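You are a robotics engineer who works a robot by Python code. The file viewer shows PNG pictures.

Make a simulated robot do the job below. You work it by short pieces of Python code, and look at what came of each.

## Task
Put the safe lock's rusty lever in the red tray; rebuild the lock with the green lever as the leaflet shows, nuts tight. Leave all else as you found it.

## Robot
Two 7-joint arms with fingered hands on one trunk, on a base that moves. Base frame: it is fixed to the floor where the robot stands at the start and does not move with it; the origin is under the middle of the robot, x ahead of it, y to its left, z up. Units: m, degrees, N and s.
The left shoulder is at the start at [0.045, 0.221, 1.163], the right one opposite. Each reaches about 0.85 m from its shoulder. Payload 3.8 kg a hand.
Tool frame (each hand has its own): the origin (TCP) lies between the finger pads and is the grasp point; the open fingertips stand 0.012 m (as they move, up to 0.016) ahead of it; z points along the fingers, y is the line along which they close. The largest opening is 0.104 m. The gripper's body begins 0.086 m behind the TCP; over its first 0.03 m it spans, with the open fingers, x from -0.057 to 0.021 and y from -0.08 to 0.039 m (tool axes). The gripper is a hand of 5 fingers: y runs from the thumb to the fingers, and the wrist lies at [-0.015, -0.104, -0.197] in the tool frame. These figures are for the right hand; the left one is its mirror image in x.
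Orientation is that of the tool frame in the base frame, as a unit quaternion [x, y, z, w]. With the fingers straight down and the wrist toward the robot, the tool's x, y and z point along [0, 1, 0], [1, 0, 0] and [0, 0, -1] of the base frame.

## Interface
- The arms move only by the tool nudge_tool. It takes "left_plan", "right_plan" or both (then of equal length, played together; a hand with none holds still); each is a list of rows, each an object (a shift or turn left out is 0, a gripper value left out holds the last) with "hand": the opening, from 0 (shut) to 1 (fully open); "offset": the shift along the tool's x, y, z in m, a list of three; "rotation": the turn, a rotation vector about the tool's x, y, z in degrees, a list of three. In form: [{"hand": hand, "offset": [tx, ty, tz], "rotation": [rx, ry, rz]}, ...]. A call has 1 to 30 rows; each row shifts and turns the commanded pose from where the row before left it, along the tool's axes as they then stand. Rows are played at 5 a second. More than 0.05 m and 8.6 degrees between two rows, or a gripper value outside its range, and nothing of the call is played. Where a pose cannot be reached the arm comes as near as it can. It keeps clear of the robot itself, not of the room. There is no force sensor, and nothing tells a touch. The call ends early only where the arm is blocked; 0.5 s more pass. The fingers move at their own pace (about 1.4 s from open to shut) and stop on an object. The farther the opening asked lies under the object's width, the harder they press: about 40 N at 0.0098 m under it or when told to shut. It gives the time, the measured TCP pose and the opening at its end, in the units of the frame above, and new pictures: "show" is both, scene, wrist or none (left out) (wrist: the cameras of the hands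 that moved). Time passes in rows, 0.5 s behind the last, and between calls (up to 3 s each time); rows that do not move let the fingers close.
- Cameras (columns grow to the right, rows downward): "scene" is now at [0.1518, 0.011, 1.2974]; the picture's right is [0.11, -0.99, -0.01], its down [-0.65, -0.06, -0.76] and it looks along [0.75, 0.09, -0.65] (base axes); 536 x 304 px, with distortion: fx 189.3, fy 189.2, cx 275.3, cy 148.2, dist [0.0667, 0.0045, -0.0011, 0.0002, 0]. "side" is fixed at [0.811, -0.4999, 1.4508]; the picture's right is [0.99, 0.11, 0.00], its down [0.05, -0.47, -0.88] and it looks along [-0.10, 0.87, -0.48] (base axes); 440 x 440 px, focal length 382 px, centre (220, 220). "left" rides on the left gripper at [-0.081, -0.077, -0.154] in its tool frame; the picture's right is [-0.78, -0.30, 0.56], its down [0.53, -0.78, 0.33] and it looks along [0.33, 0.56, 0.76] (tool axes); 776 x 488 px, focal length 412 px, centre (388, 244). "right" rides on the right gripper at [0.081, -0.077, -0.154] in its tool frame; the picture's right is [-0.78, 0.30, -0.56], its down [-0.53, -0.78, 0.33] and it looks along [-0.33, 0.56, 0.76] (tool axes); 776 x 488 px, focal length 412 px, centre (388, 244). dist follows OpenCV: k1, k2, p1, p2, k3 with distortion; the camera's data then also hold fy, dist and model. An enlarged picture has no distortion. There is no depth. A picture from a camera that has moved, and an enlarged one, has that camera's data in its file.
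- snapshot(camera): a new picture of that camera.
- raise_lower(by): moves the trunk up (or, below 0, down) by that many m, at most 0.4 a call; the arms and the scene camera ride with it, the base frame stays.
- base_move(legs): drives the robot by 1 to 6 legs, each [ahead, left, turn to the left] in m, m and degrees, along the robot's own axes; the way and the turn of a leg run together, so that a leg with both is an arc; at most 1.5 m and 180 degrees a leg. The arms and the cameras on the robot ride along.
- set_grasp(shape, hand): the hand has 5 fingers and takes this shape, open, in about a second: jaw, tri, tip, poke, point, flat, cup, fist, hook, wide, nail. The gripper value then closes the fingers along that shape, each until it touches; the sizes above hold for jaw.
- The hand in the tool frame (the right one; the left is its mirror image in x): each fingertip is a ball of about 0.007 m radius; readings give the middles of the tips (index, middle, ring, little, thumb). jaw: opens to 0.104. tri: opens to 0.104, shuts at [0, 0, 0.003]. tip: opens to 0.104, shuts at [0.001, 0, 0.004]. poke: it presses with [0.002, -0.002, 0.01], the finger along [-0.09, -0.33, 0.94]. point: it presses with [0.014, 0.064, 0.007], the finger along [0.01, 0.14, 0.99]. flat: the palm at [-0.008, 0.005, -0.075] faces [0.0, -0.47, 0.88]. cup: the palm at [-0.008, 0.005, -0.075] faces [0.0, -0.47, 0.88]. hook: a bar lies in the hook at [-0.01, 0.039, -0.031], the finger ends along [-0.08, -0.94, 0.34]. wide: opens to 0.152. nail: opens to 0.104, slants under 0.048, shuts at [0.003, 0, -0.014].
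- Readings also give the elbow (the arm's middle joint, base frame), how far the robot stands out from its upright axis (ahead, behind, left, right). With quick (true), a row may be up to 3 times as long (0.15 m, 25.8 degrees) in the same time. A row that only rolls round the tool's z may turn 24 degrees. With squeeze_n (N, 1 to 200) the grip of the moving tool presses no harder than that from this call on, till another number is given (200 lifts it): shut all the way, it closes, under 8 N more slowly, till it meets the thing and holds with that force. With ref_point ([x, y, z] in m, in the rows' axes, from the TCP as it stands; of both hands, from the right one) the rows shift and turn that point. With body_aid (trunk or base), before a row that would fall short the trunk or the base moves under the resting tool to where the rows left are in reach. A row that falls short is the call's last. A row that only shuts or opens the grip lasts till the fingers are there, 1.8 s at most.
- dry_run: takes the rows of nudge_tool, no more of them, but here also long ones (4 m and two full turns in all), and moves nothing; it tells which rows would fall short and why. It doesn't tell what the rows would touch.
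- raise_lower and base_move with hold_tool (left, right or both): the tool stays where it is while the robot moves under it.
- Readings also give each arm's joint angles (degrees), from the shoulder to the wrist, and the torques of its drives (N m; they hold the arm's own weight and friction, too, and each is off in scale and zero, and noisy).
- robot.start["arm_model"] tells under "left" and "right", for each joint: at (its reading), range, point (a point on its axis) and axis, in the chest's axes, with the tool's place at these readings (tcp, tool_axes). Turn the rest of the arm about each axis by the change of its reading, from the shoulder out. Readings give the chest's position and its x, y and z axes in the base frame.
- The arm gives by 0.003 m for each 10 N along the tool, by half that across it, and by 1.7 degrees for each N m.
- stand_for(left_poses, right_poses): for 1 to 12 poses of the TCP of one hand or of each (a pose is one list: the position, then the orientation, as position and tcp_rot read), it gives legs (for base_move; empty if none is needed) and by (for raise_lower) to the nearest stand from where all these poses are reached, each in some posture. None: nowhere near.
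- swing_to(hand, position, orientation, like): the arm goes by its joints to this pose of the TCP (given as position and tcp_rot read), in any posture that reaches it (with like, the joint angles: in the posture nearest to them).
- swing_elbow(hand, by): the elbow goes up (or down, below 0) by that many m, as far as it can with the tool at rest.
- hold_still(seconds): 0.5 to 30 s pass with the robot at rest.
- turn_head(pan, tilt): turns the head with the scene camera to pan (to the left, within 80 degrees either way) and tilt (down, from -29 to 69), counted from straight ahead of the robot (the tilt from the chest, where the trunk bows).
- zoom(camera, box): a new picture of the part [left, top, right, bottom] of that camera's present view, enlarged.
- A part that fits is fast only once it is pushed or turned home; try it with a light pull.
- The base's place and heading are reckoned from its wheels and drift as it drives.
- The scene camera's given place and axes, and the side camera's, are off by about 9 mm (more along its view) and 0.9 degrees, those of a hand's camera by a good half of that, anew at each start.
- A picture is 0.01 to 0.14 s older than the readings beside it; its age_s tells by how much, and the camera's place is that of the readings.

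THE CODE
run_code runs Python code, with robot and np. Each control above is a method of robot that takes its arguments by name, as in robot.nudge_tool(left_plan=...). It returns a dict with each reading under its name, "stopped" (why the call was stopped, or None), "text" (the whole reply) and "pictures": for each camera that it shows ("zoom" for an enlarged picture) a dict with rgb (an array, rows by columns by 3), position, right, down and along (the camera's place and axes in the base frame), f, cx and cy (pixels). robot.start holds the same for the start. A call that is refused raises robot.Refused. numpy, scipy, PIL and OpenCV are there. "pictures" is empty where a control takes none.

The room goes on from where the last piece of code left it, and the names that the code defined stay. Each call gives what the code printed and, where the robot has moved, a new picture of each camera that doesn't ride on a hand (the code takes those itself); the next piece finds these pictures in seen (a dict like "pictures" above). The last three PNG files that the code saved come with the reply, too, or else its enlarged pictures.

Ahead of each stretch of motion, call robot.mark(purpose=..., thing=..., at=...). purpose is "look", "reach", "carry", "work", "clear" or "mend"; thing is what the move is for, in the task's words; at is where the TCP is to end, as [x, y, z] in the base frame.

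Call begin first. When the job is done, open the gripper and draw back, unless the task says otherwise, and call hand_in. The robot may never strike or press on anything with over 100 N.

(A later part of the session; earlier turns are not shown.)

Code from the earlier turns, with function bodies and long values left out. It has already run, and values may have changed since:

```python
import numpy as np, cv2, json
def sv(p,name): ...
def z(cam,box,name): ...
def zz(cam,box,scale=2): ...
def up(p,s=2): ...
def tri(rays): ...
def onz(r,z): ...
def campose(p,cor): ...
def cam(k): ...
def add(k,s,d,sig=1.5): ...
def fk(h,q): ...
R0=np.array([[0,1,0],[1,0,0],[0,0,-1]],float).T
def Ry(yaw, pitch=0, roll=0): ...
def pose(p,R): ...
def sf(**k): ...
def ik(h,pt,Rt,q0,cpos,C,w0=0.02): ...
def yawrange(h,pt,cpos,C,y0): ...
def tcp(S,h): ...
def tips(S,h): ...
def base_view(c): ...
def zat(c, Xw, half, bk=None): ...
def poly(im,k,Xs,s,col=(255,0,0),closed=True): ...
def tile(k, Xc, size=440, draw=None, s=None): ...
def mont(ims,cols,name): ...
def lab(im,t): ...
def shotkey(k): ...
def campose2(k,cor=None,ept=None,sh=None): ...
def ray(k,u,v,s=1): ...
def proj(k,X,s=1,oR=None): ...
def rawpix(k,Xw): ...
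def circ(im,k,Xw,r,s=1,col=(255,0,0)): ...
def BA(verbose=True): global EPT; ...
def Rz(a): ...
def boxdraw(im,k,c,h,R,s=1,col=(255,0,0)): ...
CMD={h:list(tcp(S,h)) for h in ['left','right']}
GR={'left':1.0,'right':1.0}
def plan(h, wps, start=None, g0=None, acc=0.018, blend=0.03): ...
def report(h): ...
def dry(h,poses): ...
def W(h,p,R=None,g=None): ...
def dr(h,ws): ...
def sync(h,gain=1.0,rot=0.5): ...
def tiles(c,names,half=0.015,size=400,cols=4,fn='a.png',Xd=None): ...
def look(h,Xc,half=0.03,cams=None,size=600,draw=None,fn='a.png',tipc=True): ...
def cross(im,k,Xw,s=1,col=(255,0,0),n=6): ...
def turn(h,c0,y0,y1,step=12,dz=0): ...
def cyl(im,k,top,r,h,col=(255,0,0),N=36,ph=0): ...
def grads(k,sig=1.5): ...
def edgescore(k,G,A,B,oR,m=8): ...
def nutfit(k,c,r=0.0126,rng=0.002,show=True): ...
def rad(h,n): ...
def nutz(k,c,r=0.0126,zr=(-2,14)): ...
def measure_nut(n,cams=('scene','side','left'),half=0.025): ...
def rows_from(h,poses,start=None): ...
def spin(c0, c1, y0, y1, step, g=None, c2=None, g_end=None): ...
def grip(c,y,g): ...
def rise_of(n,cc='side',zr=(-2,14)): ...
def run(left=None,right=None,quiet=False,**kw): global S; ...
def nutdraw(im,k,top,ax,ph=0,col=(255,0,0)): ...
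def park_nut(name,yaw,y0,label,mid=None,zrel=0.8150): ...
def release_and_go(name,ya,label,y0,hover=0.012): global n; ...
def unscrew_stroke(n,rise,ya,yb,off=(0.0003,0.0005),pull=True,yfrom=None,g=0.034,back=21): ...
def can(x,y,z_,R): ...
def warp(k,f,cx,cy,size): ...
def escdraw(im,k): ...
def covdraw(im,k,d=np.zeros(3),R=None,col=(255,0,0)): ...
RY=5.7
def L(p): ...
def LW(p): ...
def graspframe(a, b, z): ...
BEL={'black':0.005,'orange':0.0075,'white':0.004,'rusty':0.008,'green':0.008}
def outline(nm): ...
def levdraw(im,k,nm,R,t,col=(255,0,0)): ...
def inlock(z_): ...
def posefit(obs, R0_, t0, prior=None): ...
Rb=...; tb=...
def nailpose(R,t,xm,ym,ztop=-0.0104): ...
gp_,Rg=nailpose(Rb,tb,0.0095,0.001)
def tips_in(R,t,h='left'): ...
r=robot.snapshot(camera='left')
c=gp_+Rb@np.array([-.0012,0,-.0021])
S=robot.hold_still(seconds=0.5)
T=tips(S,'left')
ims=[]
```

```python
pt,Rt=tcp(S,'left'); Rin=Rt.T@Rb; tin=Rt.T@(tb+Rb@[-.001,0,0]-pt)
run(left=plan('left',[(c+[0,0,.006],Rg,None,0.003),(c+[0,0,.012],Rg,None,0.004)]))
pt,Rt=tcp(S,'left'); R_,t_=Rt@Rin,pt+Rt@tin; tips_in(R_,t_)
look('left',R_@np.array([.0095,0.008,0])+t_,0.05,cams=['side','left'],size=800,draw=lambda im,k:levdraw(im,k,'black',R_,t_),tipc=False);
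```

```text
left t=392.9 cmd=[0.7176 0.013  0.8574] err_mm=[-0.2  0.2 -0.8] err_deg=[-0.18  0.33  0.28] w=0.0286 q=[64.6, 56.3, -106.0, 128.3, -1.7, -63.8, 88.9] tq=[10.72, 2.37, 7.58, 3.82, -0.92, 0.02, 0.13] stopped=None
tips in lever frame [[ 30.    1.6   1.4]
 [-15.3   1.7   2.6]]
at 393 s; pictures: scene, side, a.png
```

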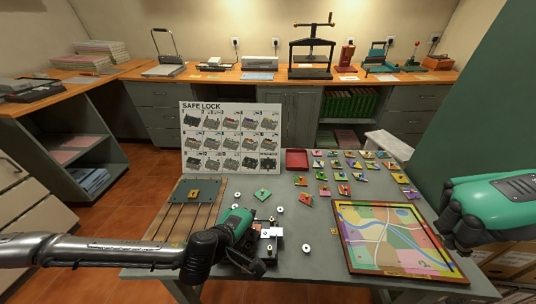

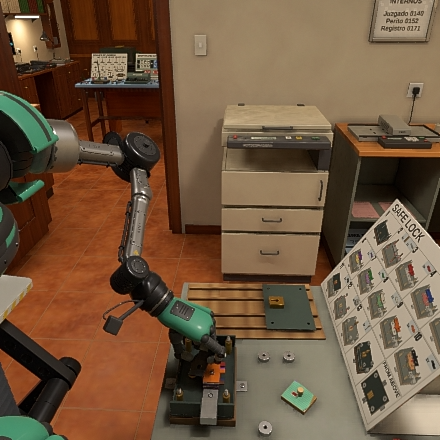

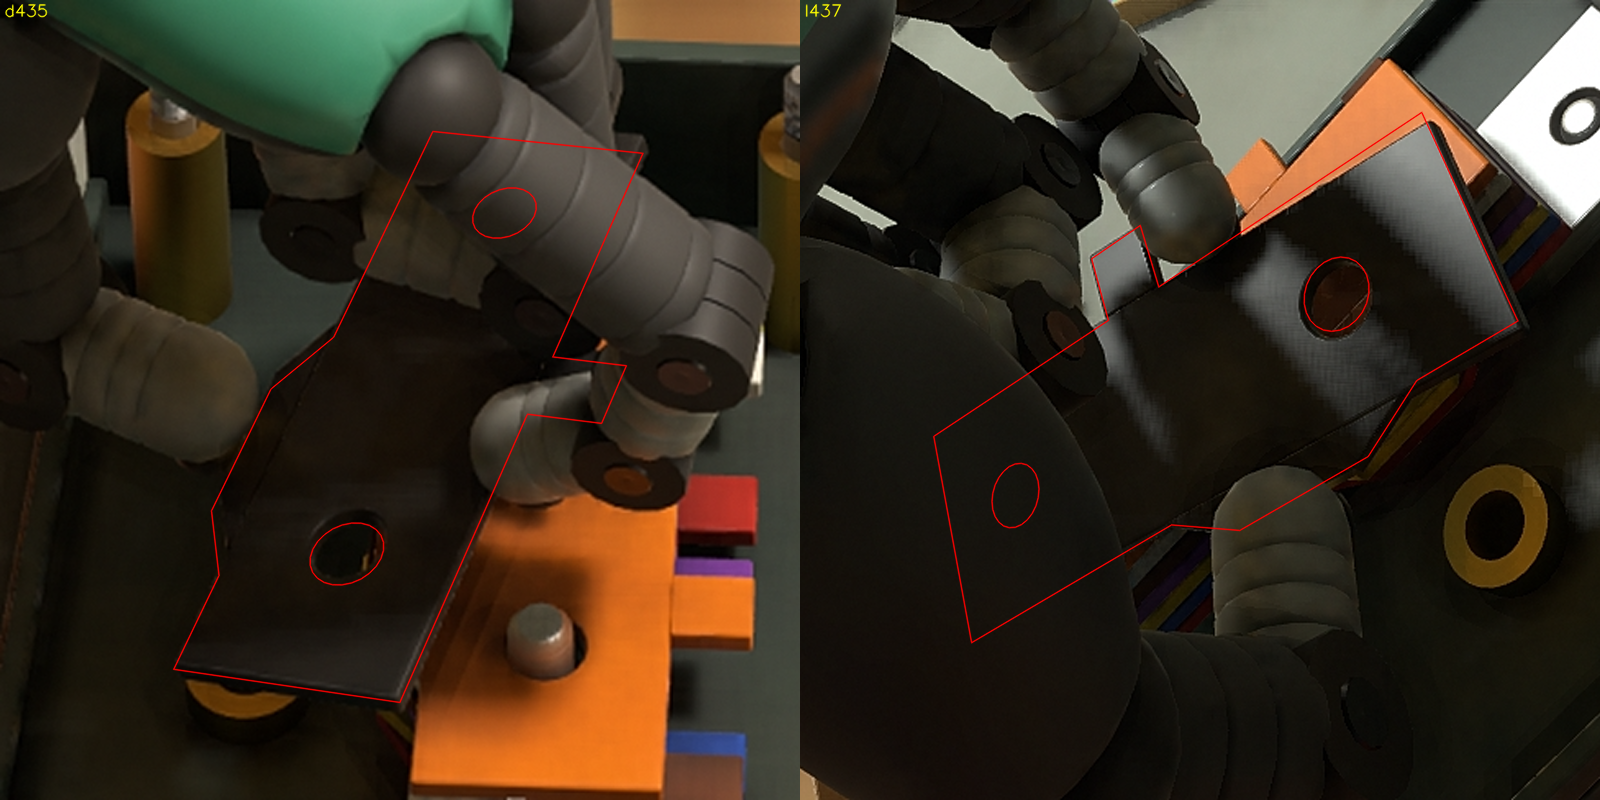

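```python
def RK(x,y,z_): return Rz(RY)@np.array([x,y,0])+[0.6502,0.1259,z_]
def slot(x,y,z_=0.8176):
    R=Rz(RY); return R,RK(x,y,z_)-R@np.array([.012,.0088,0])
def tool_for(R,t,Rin,tin):
    Rt=R@Rin.T; return t-Rt@tin,Rt
SL={'black':slot(0.125,0.154),'orange':slot(0.125,0.052),'white':slot(0.042,0.154)}
pp,Rp=tool_for(*SL['black'],Rin,tin); print(pp)
robot.mark(purpose='carry',thing='black lever',at=pp.tolist())
c=CMD['left'][0].copy()
ps=plan('left',[(c+[0,0,.03],None,None,0.012),([.74,.17,.892],Rp,None,0.04),(pp+[0,0,.035],Rp,None,0.035),(pp+[0,0,.003],Rp,None,0.008)],blend=0.015)
run(left=ps)
pt,Rt=tcp(S,'left'); R_,t_=Rt@Rin,pt+Rt@tin; tips_in(R_,t_); print(t_-SL['black'][1])
look('left',R_@np.array([.0095,0.008,0])+t_,0.055,cams=['side','left'],size=800,draw=lambda im,k:levdraw(im,k,'black',R_,t_),tipc=False,fn='a.png');
look('left',LW([.012,.008,.852]),0.055,cams=['scene','side'],size=800,draw=lambda im,k:levdraw(im,k,'orange',*inlock(.854)),tipc=False,fn='b.png');
```

```text
[0.7567 0.2852 0.8064]
left t=397.1 cmd=[0.7567 0.2852 0.8094] err_mm=[ 0.6  1.8 -0.7] err_deg=[-0.06 -0.04  0.14] w=0.0287 q=[71.0, 80.5, -108.1, 106.2, 27.0, -31.1, 73.9] tq=[8.9, 4.2, 8.74, 0.78, -0.52, 0.24, 0.19] stopped=None
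tips in lever frame [[ 30.    1.6   1.4]
 [-15.3   1.7   2.6]]
[0.0006 0.0018 0.0023]
at 399 s; pictures: scene, side, a.png, b.png
```

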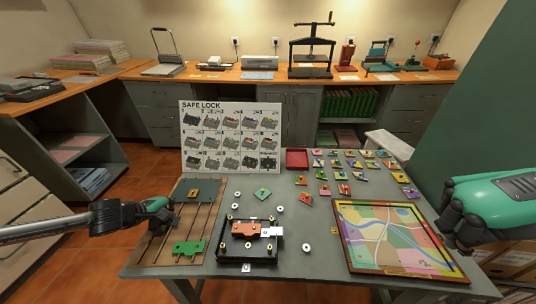

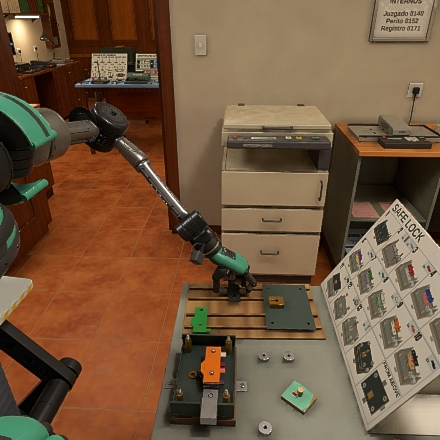

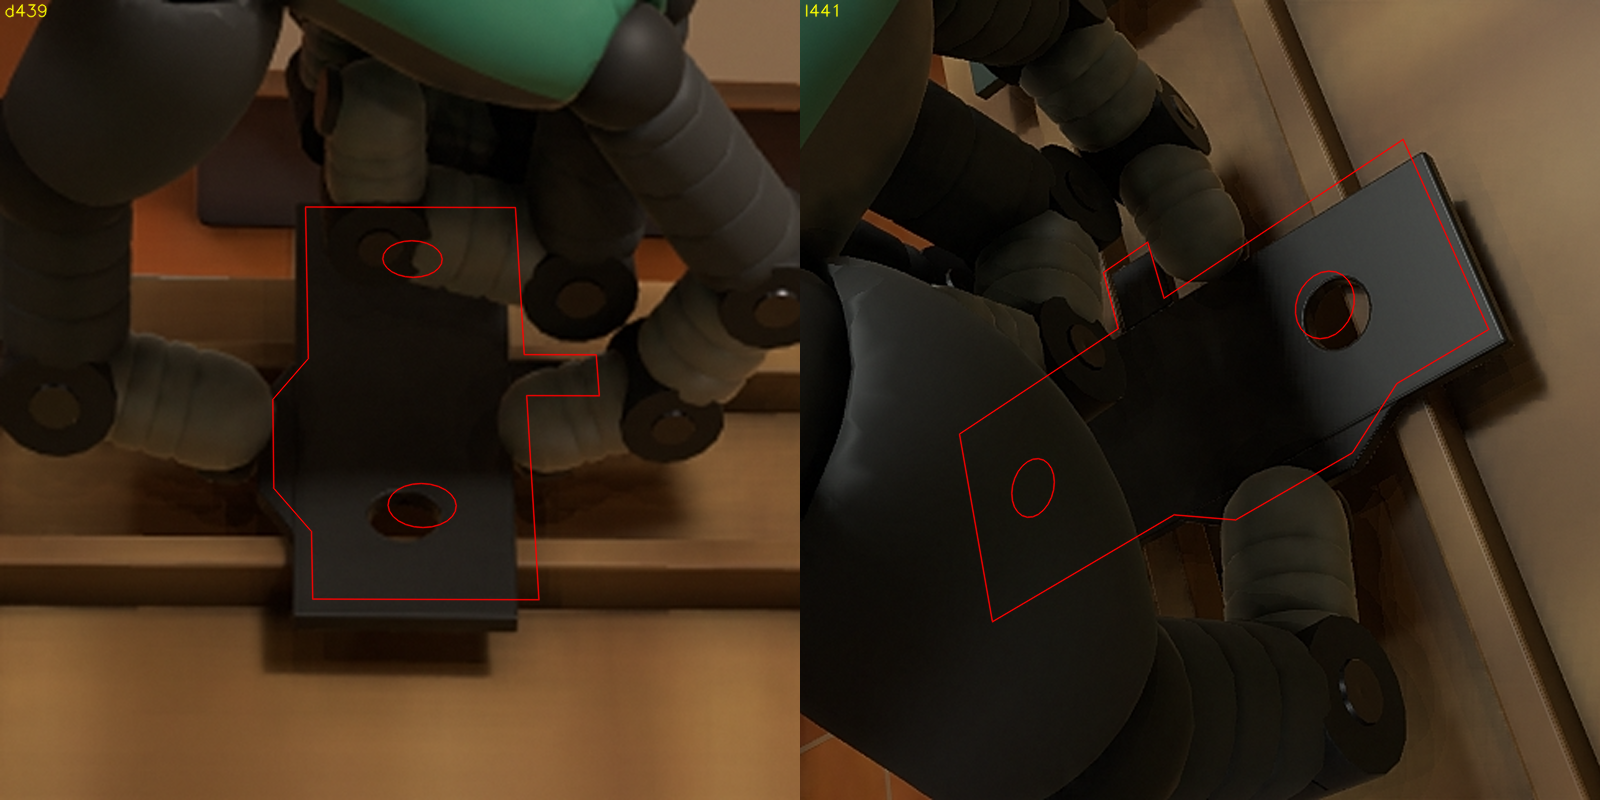

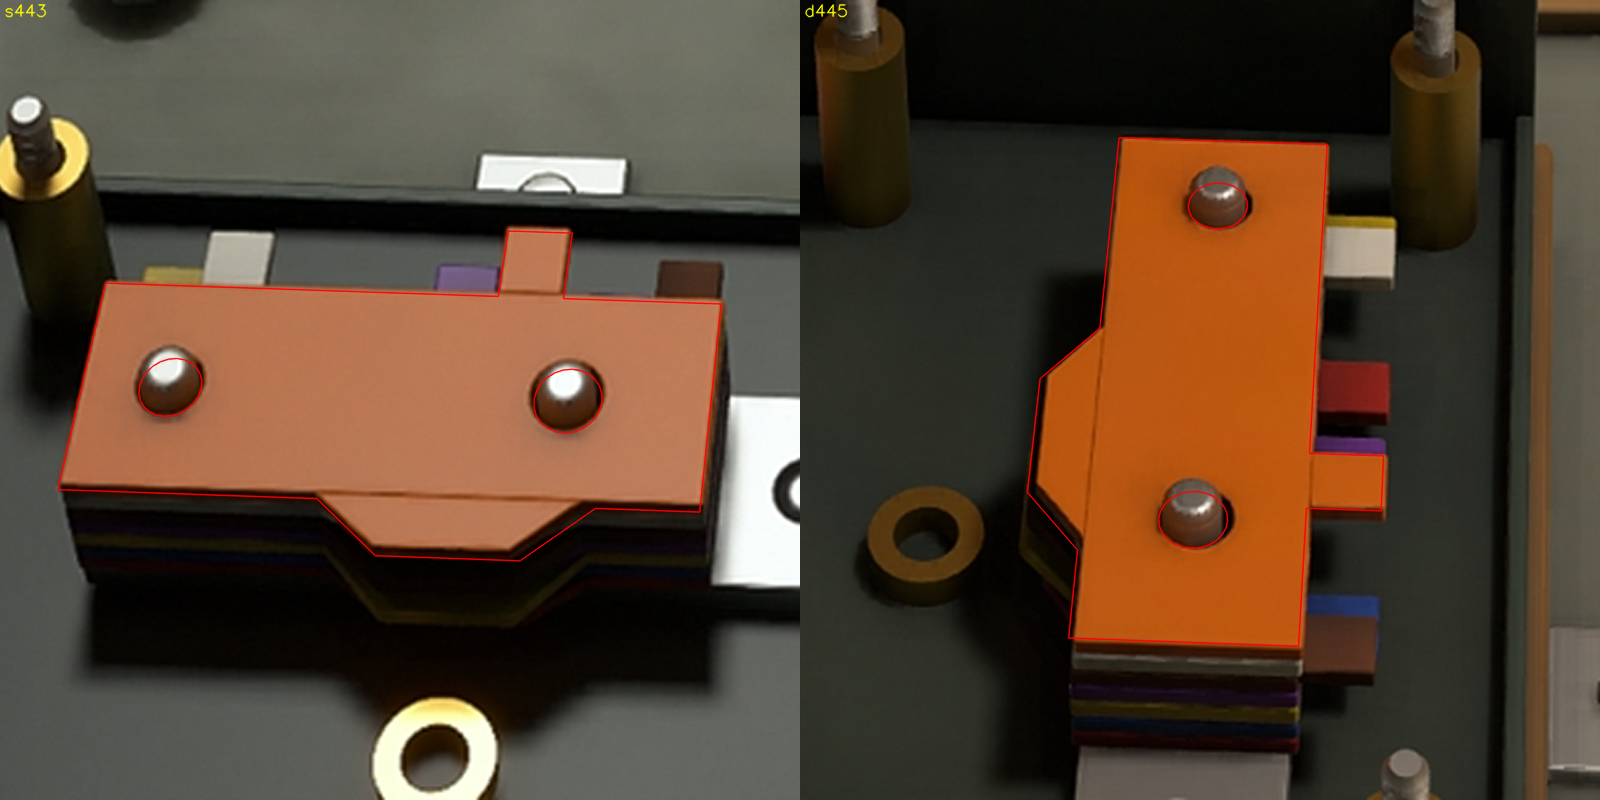

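```python
c=CMD['left'][0]+[0,0,-0.0022]
run(left=[W('left',c,None,0.0),W('left',c,None,0.0),W('left',c,None,0.044)])
BEL['orange']=0.0068
Ro,to=inlock(.854)
def nailpose(R,t,xm,ym,ztop=-0.0112):
    Rt=R@R0; return R@np.array([xm,ym,0])+t-Rt@np.array([-0.0007,-0.0003,ztop]),Rt
gp_,Rg=nailpose(Ro,to,(-0.003-0.0068+0.027)/2,0.0038); print(gp_)
robot.mark(purpose='reach',thing='orange lever',at=gp_.tolist())
ps=plan('left',[(c+[0,0,.03],None,None,0.012),([.75,.22,.888],Rg,None,0.035),(gp_+[0,0,.042],Rg,None,0.04),(gp_+[0,0,.007],Rg,None,0.008)],blend=0.015)
run(left=ps); tips_in(Ro,to)
look('left',LW([.01,.004,.855]),0.04,cams=['side','left'],size=800,draw=lambda im,k:levdraw(im,k,'orange',Ro,to));
look('left',RK(.125,.154,.8176),0.055,cams=['scene','side'],size=600,draw=lambda im,k:levdraw(im,k,'black',*SL['black']),fn='b.png',tipc=False);
```

```text
left t=402.7 cmd=[0.7567 0.2852 0.8072] err_mm=[ 0.7  1.4 -0.5] err_deg=[-0.06 -0.04  0.14] w=0.0431 q=[70.7, 80.2, -108.0, 105.8, 26.6, -30.9, 74.3] tq=[9.31, 4.03, 8.17, 0.54, -0.45, 0.25, 0.18] stopped=None
[0.7333 0.0139 0.8428]
left t=406.3 cmd=[0.7333 0.0139 0.8498] err_mm=[0.2 0.1 0.1] err_deg=[-0.08 -0.08  0.35] w=0.0431 q=[69.2, 49.0, -102.5, 121.4, 20.9, -72.5, 94.7] tq=[12.04, 1.81, 8.05, 2.99, -0.89, 0.08, 0.21] stopped=None
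tips in lever frame [[ 38.    3.1   9.4]
 [-20.2   3.7  10.3]]
at 408 s; pictures: scene, side, a.png, b.png
```

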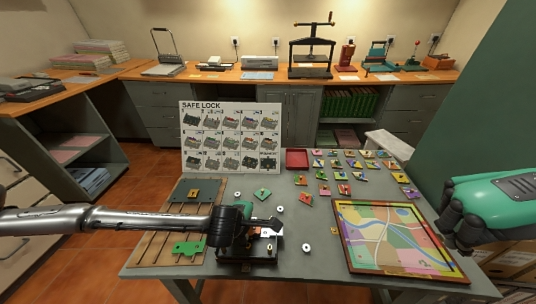

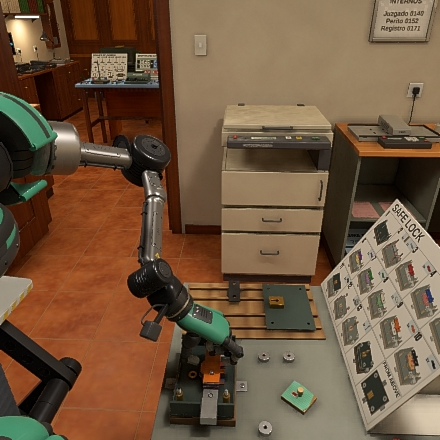

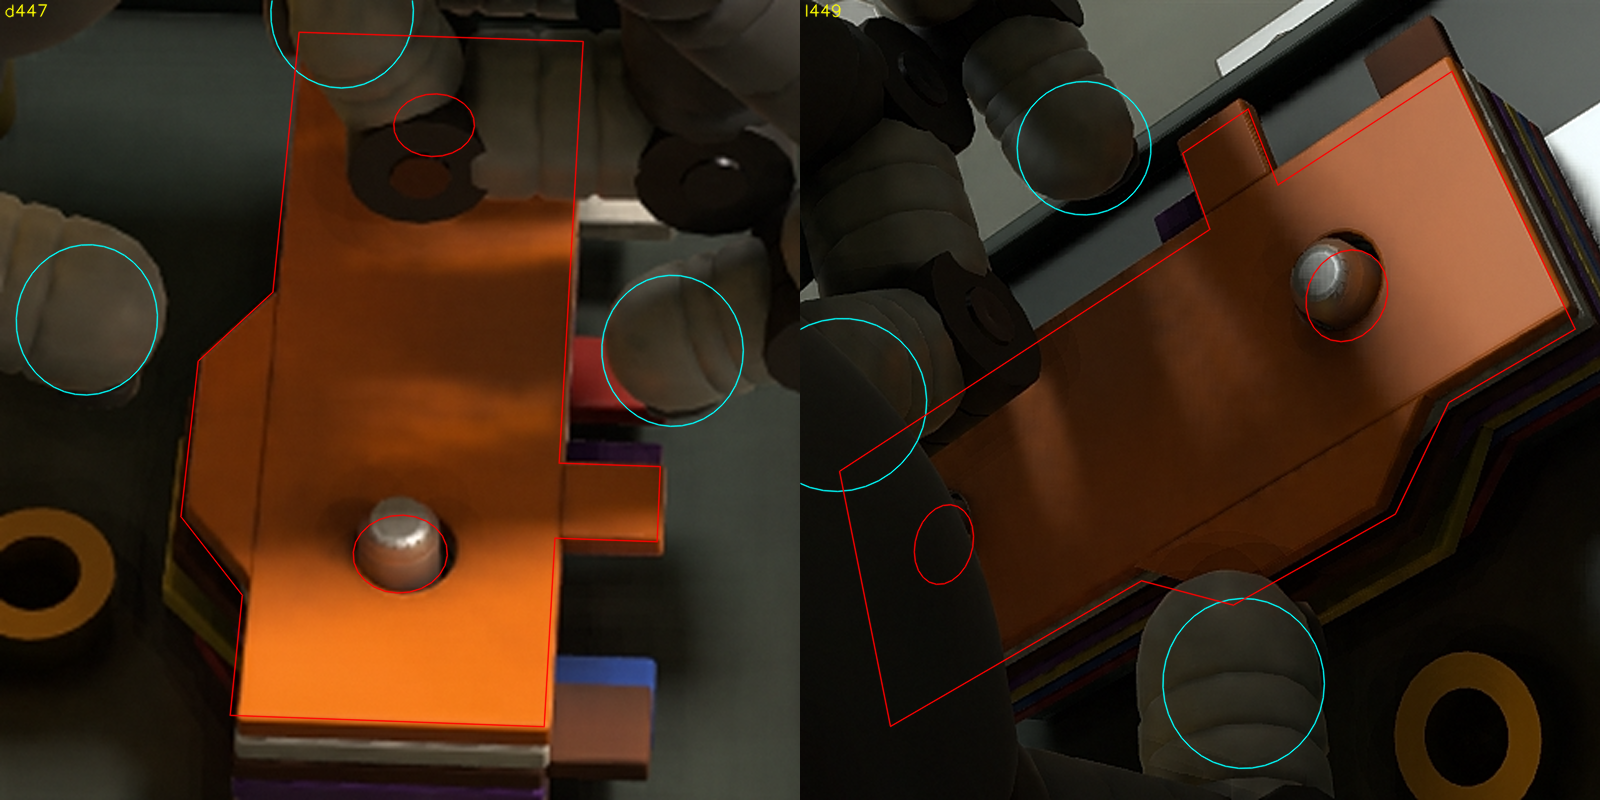

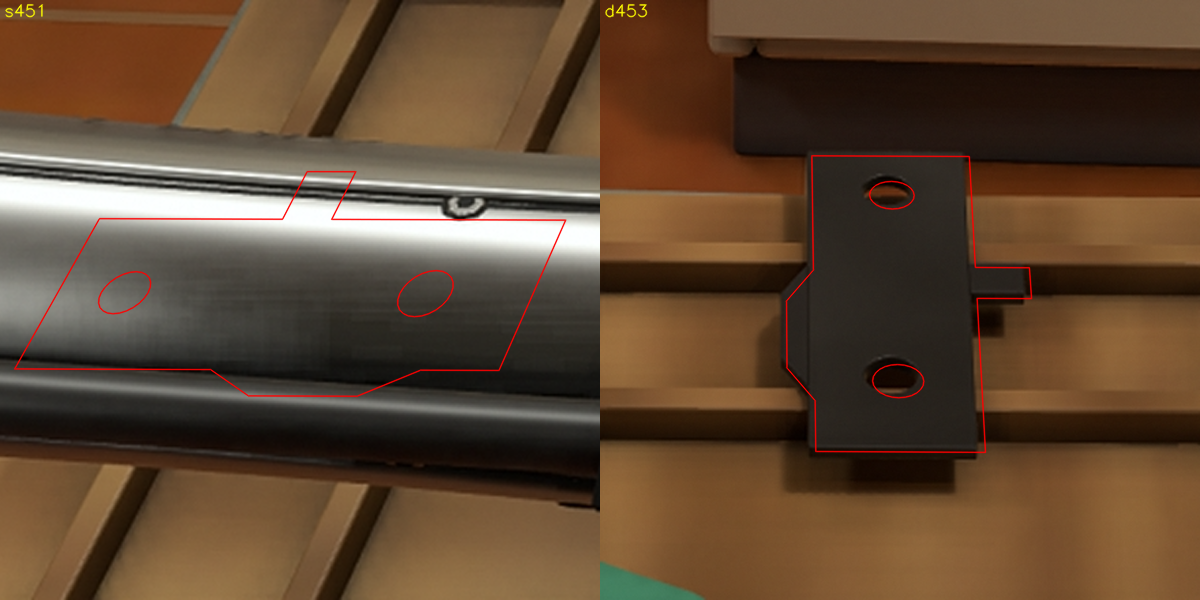

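```python
c=gp_+[0.0004,0.0002,0.0]
run(left=plan('left',[(c,Rg,None,0.004)])+[W('left',c,Rg,0.0)],squeeze_n=5); tips_in(Ro,to)
pt,Rt=tcp(S,'left'); Rin=Rt.T@Ro; tin=Rt.T@(to-pt)
i1=look('left',LW([.01,.004,.855]),0.04,cams=['side','left'],size=700,draw=lambda im,k:levdraw(im,k,'orange',Ro,to),fn=None,tipc=False)
mont(i1,2,'a.png')
```

```text
left t=411.6 cmd=[0.7337 0.0141 0.8428] err_mm=[-0.   0.5  0.4] err_deg=[-0.24 -0.09  0.19] w=0.0327 q=[68.5, 48.5, -102.6, 120.5, 20.2, -72.0, 95.1] tq=[11.5, 1.57, 7.63, 2.82, -0.65, 0.03, 0.14] stopped=None
tips in lever frame [[ 31.9   3.4   3.5]
 [-16.5   3.9   4.3]]
at 412 s; pictures: scene, side, a.png
```

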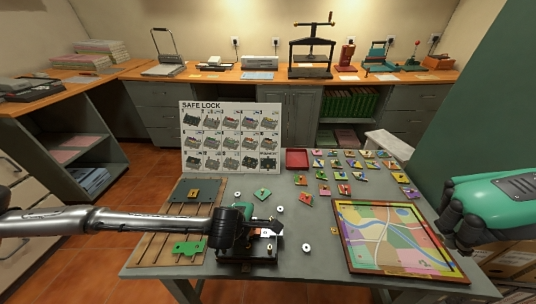

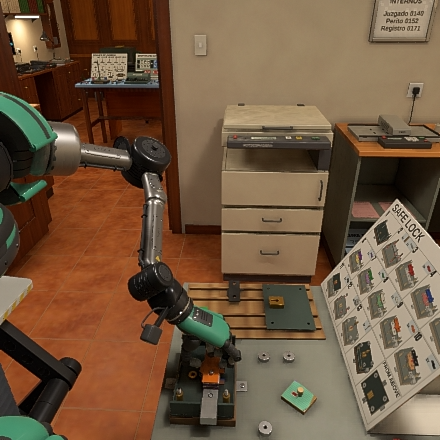

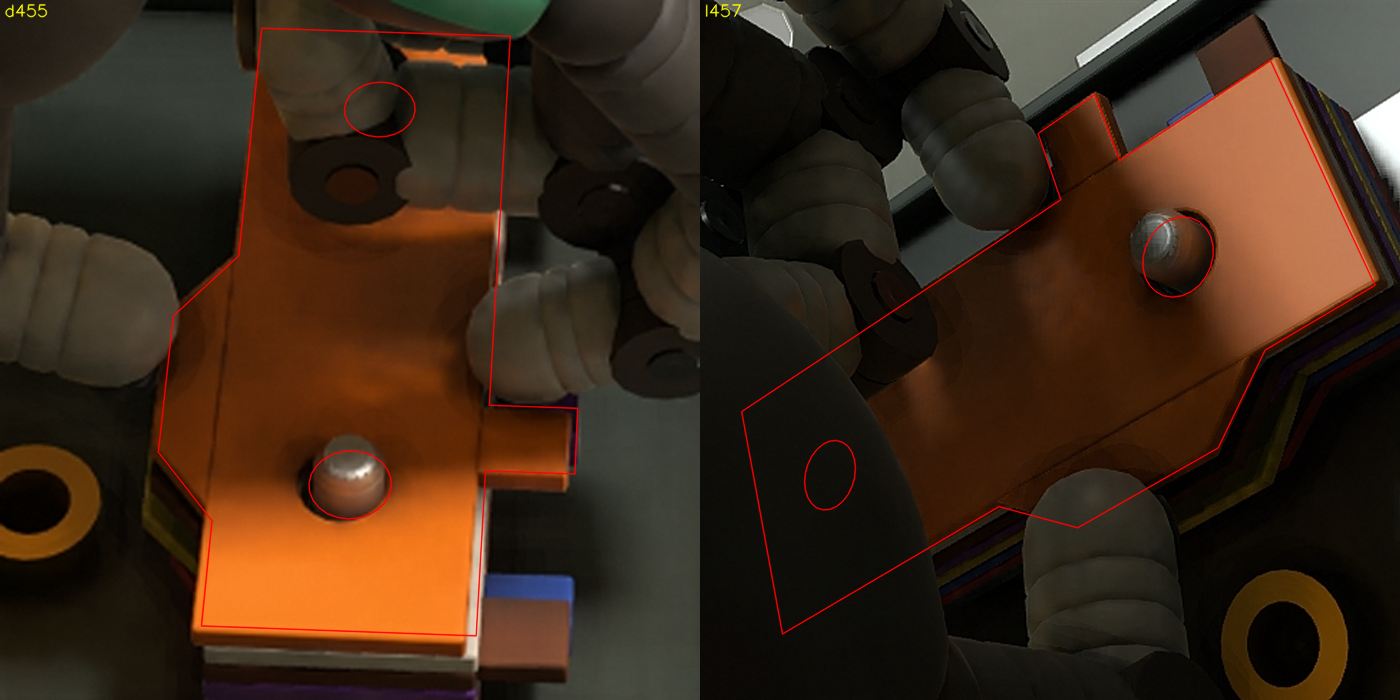

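```python
robot.mark(purpose='carry',thing='orange lever',at=RK(.125,.052,.807).tolist())
tin=tin+Rt.T@Ro@np.array([-.001,0,0])
run(left=plan('left',[(c+[0,0,.011],Rg,None,0.003)]))
pt,Rt=tcp(S,'left'); R_,t_=Rt@Rin,pt+Rt@tin; tips_in(R_,t_)
look('left',R_@np.array([.0095,0.008,0])+t_,0.05,cams=['side','left'],size=700,draw=lambda im,k:levdraw(im,k,'orange',R_,t_),tipc=False);
```

```text
left t=413.2 cmd=[0.7337 0.0141 0.8538] err_mm=[ 2.   0.3 -0.8] err_deg=[-0.24 -0.09  0.35] w=0.0316 q=[69.3, 49.1, -101.8, 121.7, 21.4, -72.8, 94.2] tq=[12.43, 1.23, 8.37, 2.39, -0.84, 0.06, 0.14] stopped=None
tips in lever frame [[ 31.5   4.    3.3]
 [-15.8   4.2   4.4]]
at 413 s; pictures: scene, side, a.png
```

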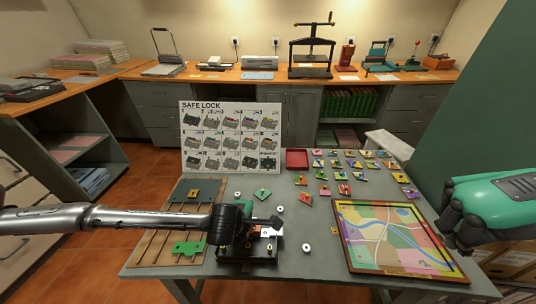

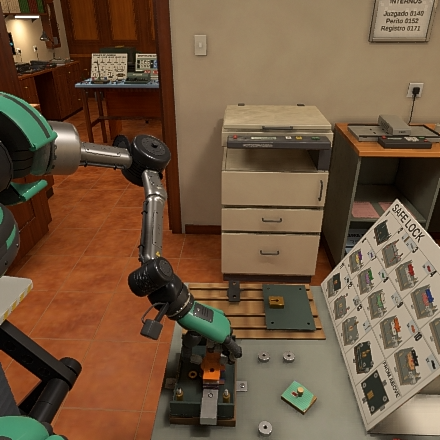

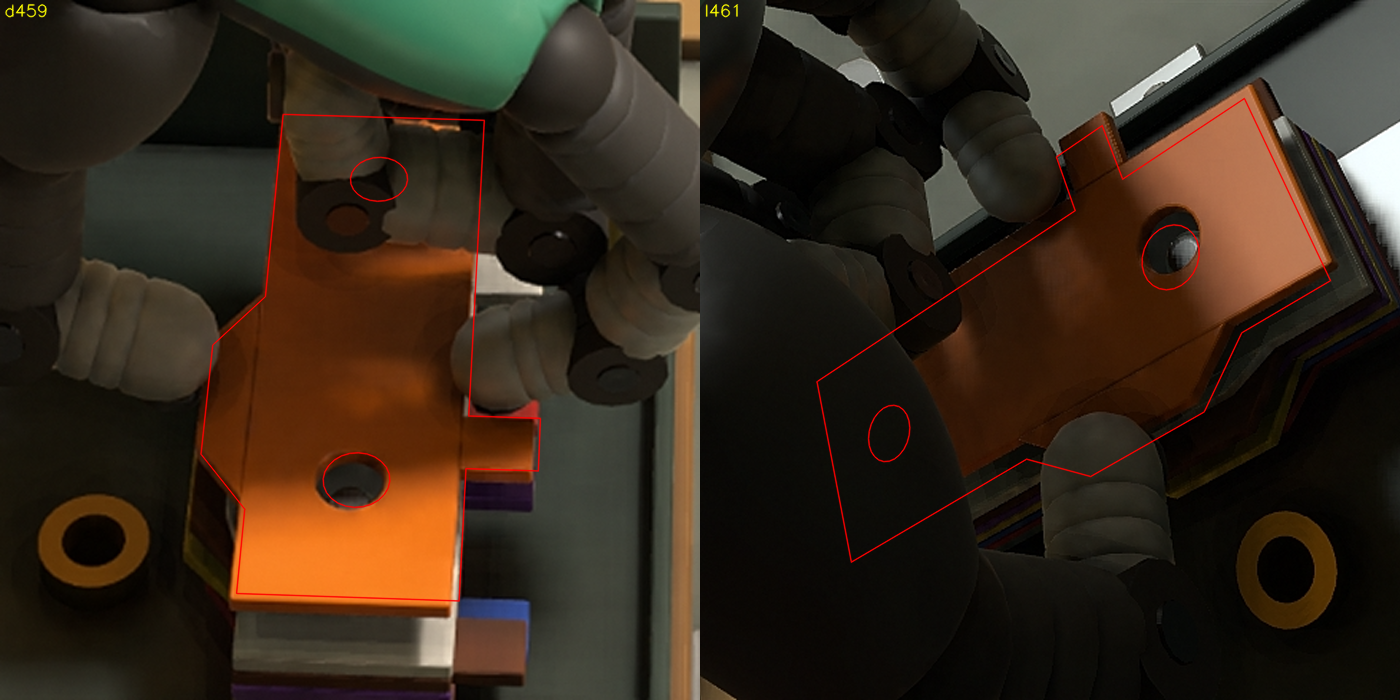

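```python
def to_slot(nm,mid):
    pp,Rp=tool_for(*SL[nm],Rin,tin); c=CMD['left'][0].copy()
    assert GR['left']==0
    run(left=plan('left',[([c[0],c[1],.882],None,None,0.015),(mid,Rp,None,0.04),(pp+[0,0,.03],Rp,None,0.03),(pp+[0,0,.0015],Rp,None,0.008)],blend=0.012))
    pt,Rt=tcp(S,'left'); R_,t_=Rt@Rin,pt+Rt@tin; tips_in(R_,t_); print(t_-SL[nm][1])
    look('left',R_@np.array([.0095,0.008,0])+t_,0.055,cams=['side','left'],size=600,draw=lambda im,k:levdraw(im,k,nm,R_,t_),tipc=False,fn='a.png')
to_slot('orange',[.765,.18,.884])
look('left',LW([.012,.008,.85]),0.055,cams=['scene','side'],size=800,draw=lambda im,k:levdraw(im,k,'white',*inlock(.851)),tipc=False,fn='b.png');
```

```text
left t=418.4 cmd=[0.7681 0.1863 0.8083] err_mm=[ 0.3 -0.5  1.7] err_deg=[-0.01  0.17  0.28] w=0.0305 q=[66.2, 69.4, -102.5, 110.9, 21.2, -45.6, 83.5] tq=[10.4, 4.09, 8.5, 1.65, -0.75, 0.23, 0.18] stopped=None
tips in lever frame [[ 32.2   3.2   2.3]
 [-14.9   4.1   3.7]]
[ 0.0003 -0.0005  0.0032]
at 420 s; pictures: scene, side, a.png, b.png
```

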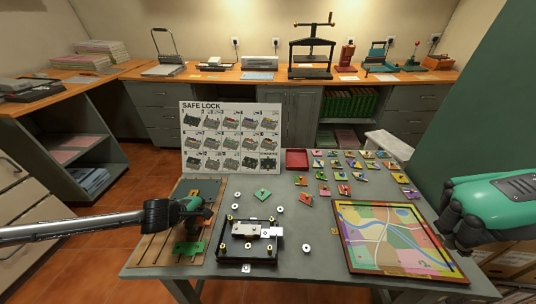

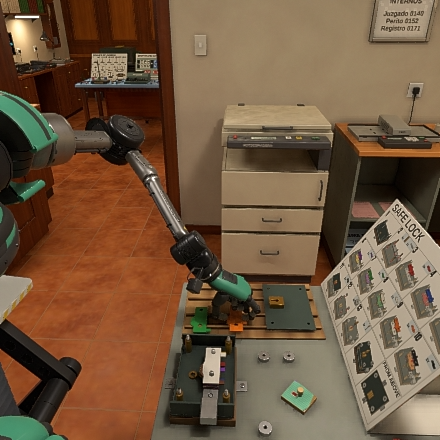

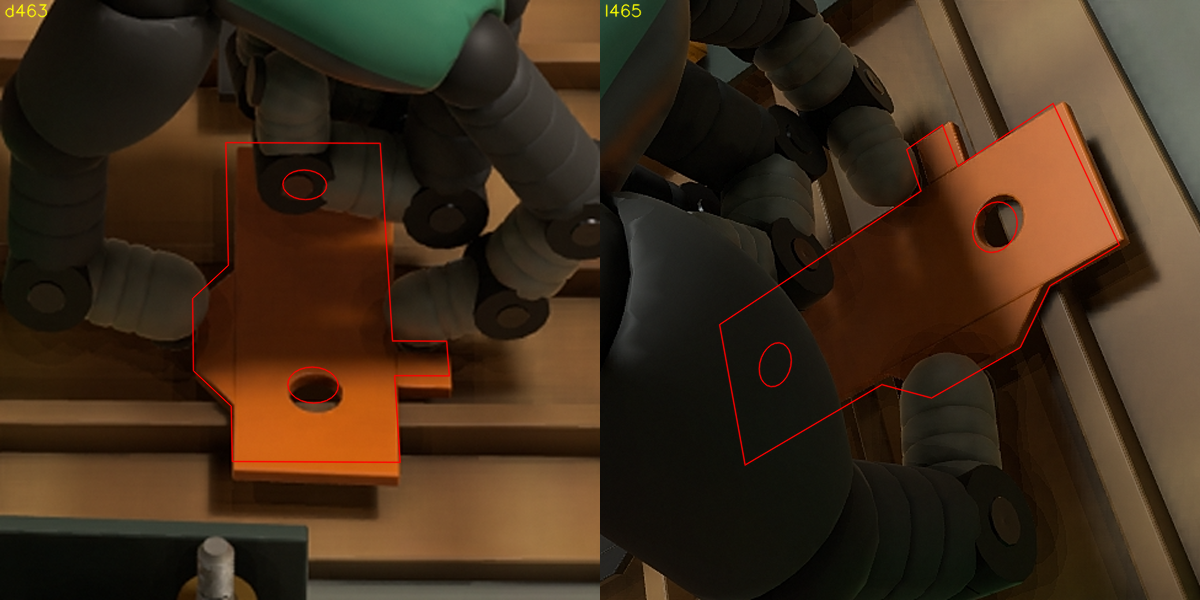

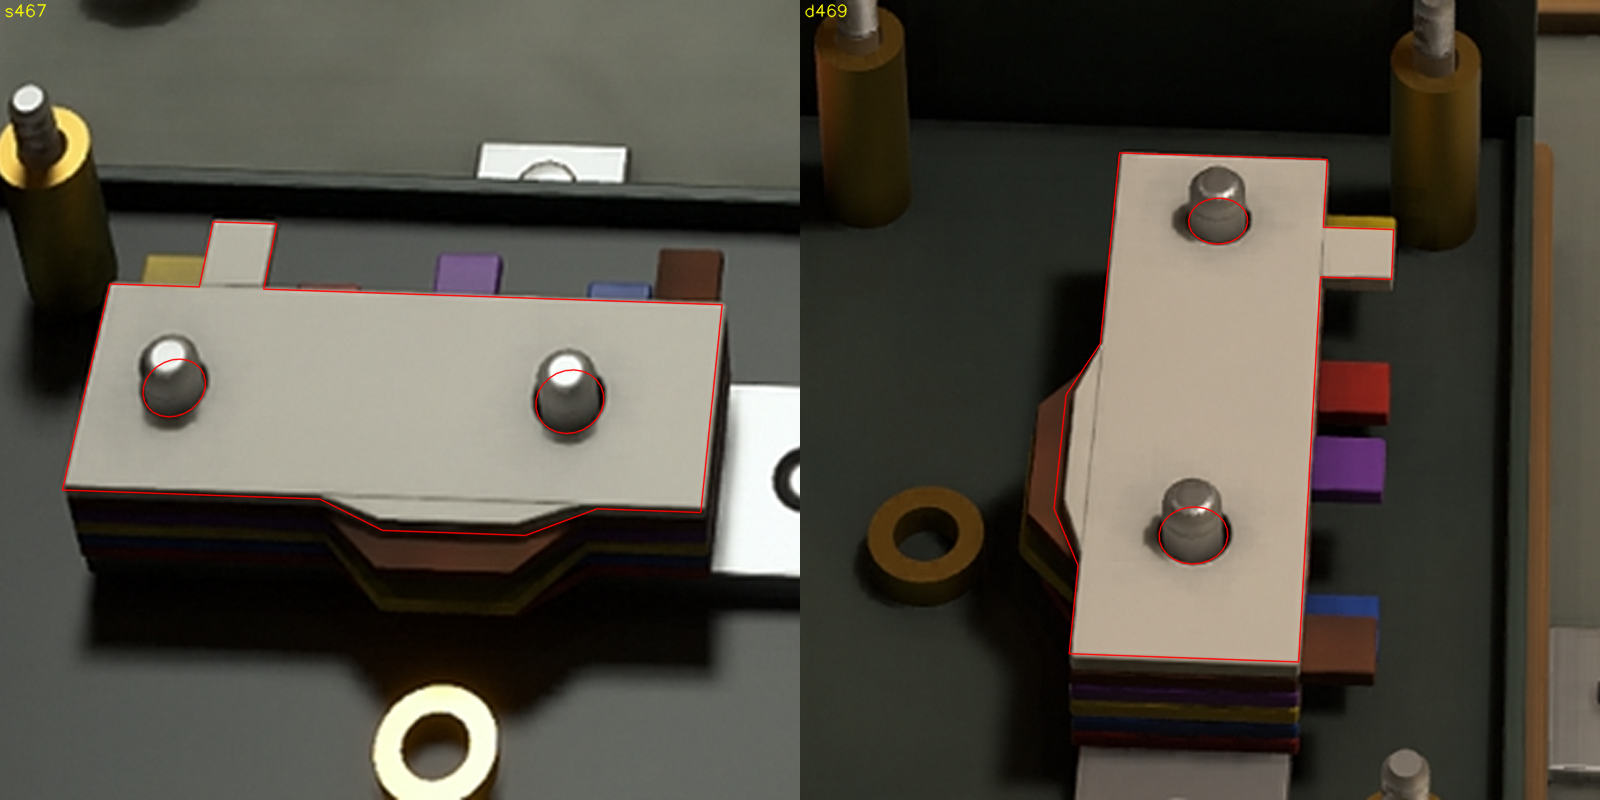

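```python
def release_to(nm,R,t,xm,ym,g,dz=-0.0018,mid=None):
    global gp_,Rg
    c=CMD['left'][0]+[0,0,dz]
    run(left=[W('left',c,None,0.0),W('left',c,None,0.0),W('left',c,None,0.044)])
    gp_,Rg=nailpose(R,t,xm,ym); robot.mark(purpose='reach',thing=nm+' lever',at=gp_.tolist())
    ps=plan('left',[(c+[0,0,.03],None,None,0.012),(mid,Rg,g,0.035),(gp_+[0,0,.04],Rg,None,0.04),(gp_+[0,0,.007],Rg,None,0.008)],blend=0.015)
    run(left=ps); tips_in(R,t)
    look('left',R@np.array([xm,ym,0])+t,0.04,cams=['side','left'],size=700,draw=lambda im,k:levdraw(im,k,nm,R,t))
BEL['white']=0.003; BEL['rusty']=0.0075
Rw,tw=inlock(.851)
release_to('white',Rw,tw,0.012,0.0225,0.039,mid=[.755,.15,.886])
```

```text
left t=423.8 cmd=[0.7681 0.1863 0.8065] err_mm=[-0.3 -0.1  1.3] err_deg=[-0.01  0.17  0.28] w=0.0426 q=[66.0, 69.2, -102.5, 110.6, 21.0, -45.4, 83.7] tq=[10.69, 3.57, 8.18, 1.57, -0.61, 0.16, 0.17] stopped=None
left t=426.9 cmd=[0.7355 0.0328 0.8468] err_mm=[0.8 0.8 0.6] err_deg=[0.16 0.17 0.19] w=0.0403 q=[69.0, 52.1, -102.4, 121.4, 21.1, -70.1, 92.9] tq=[11.33, 1.49, 7.76, 2.32, -0.88, 0.12, 0.22] stopped=None
tips in lever frame [[ 40.   22.1  10.3]
 [-14.9  22.6  11.7]]
at 427 s; pictures: scene, side, a.png
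```

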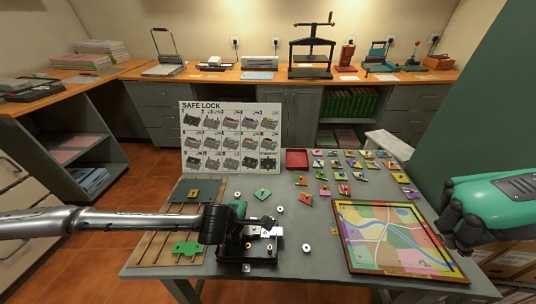

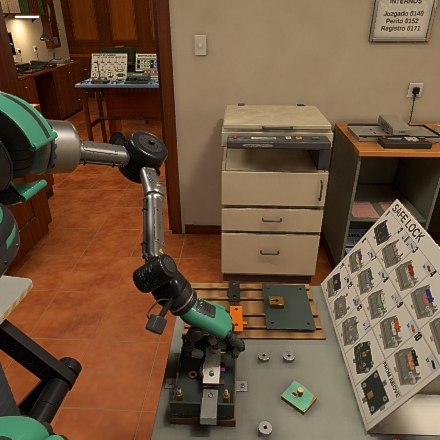

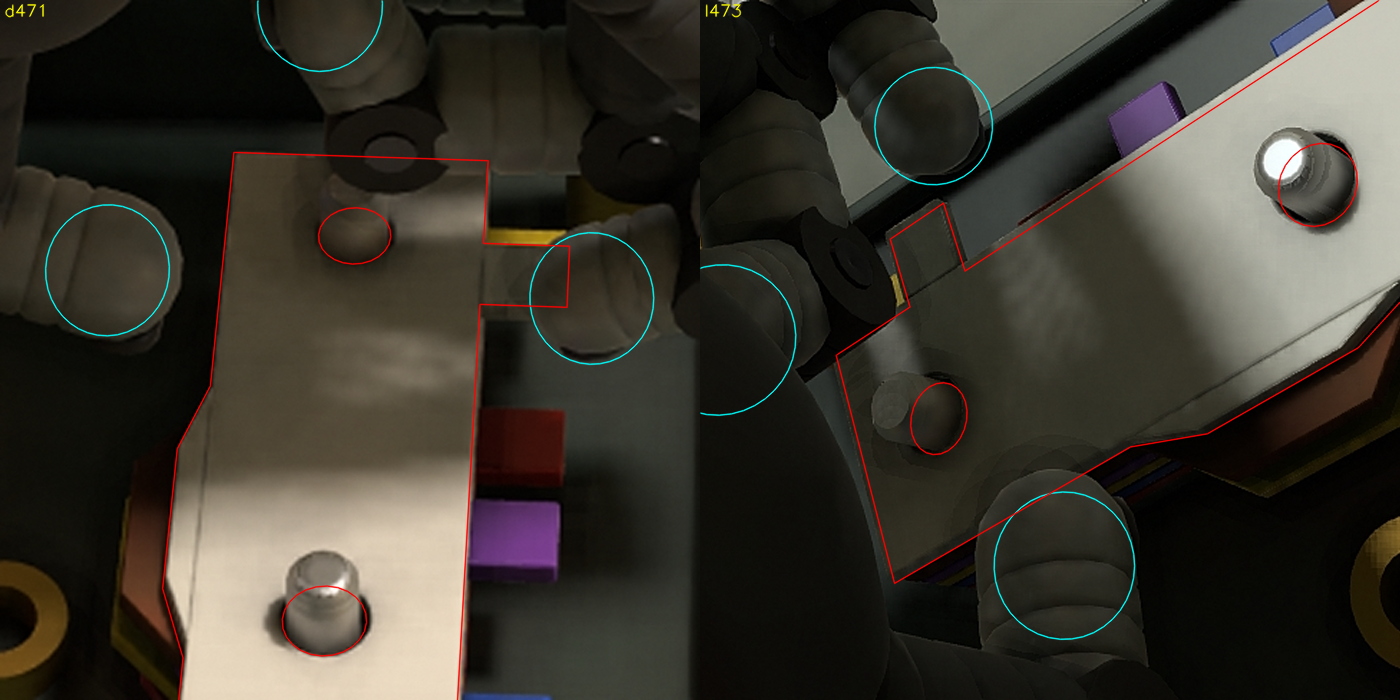

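```python
def grab(nm,R,t,off=(0,0,0),lift=0.004):
    global Rin,tin,c
    c=gp_+np.array(off)
    run(left=plan('left',[(c,Rg,None,0.004)])+[W('left',c,Rg,0.0)],squeeze_n=5); tips_in(R,t)
    pt,Rt=tcp(S,'left'); Rin=Rt.T@R; tin=Rt.T@(t-pt)
    return look('left',R@np.array([.01,.008,0])+t,0.05,cams=['side','left'],size=700,draw=lambda im,k:levdraw(im,k,nm,R,t),fn='a.png',tipc=False)
grab('white',Rw,tw,off=(-.0003,-.0003,-.0005));
```

```text
left t=431.4 cmd=[0.7352 0.0325 0.8393] err_mm=[0.9 1.2 1.5] err_deg=[0.32 0.17 0.1 ] w=0.0244 q=[68.2, 51.6, -102.6, 120.6, 20.1, -69.6, 93.3] tq=[11.15, 1.68, 7.06, 2.37, -0.56, 0.01, 0.13] stopped=None
tips in lever frame [[31.4 22.3  2.1]
 [-9.6 21.9  4.8]]
at 432 s; pictures: scene, side, a.png
```

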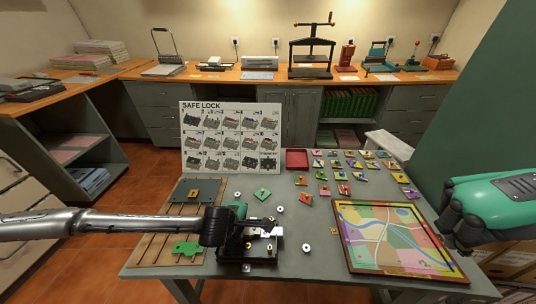

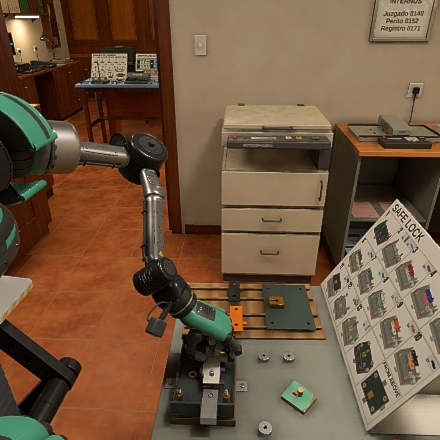

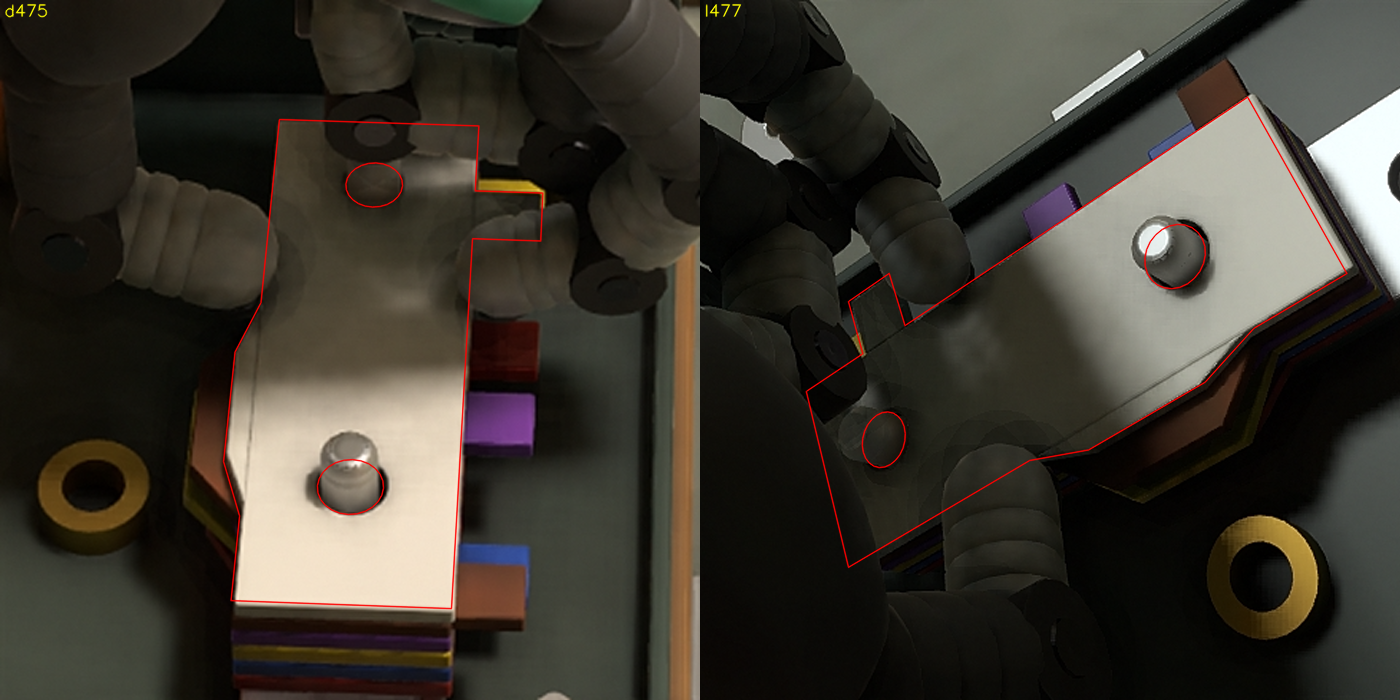

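```python
robot.mark(purpose='carry',thing='white lever',at=RK(.042,.16,.807).tolist())
def lift_look(nm,dz,v=0.003):
    global R_,t_
    run(left=plan('left',[(CMD['left'][0]+[0,0,dz],None,None,v)]))
    pt,Rt=tcp(S,'left'); R_,t_=Rt@Rin,pt+Rt@tin; tips_in(R_,t_)
    look('left',R_@np.array([.0095,0.008,0])+t_,0.05,cams=['side','left'],size=700,draw=lambda im,k:levdraw(im,k,nm,R_,t_),tipc=False)
lift_look('white',0.007)
```

```text
left t=432.7 cmd=[0.7352 0.0325 0.8463] err_mm=[ 1.1  1.4 -0.4] err_deg=[0.16 0.17 0.26] w=0.0243 q=[68.7, 52.1, -102.2, 121.4, 20.9, -70.2, 92.8] tq=[12.19, 2.11, 8.39, 2.83, -0.76, 0.06, 0.15] stopped=None
tips in lever frame [[32.2 20.5  2.8]
 [-9.  20.9  4.7]]
at 433 s; pictures: scene, side, a.png
```

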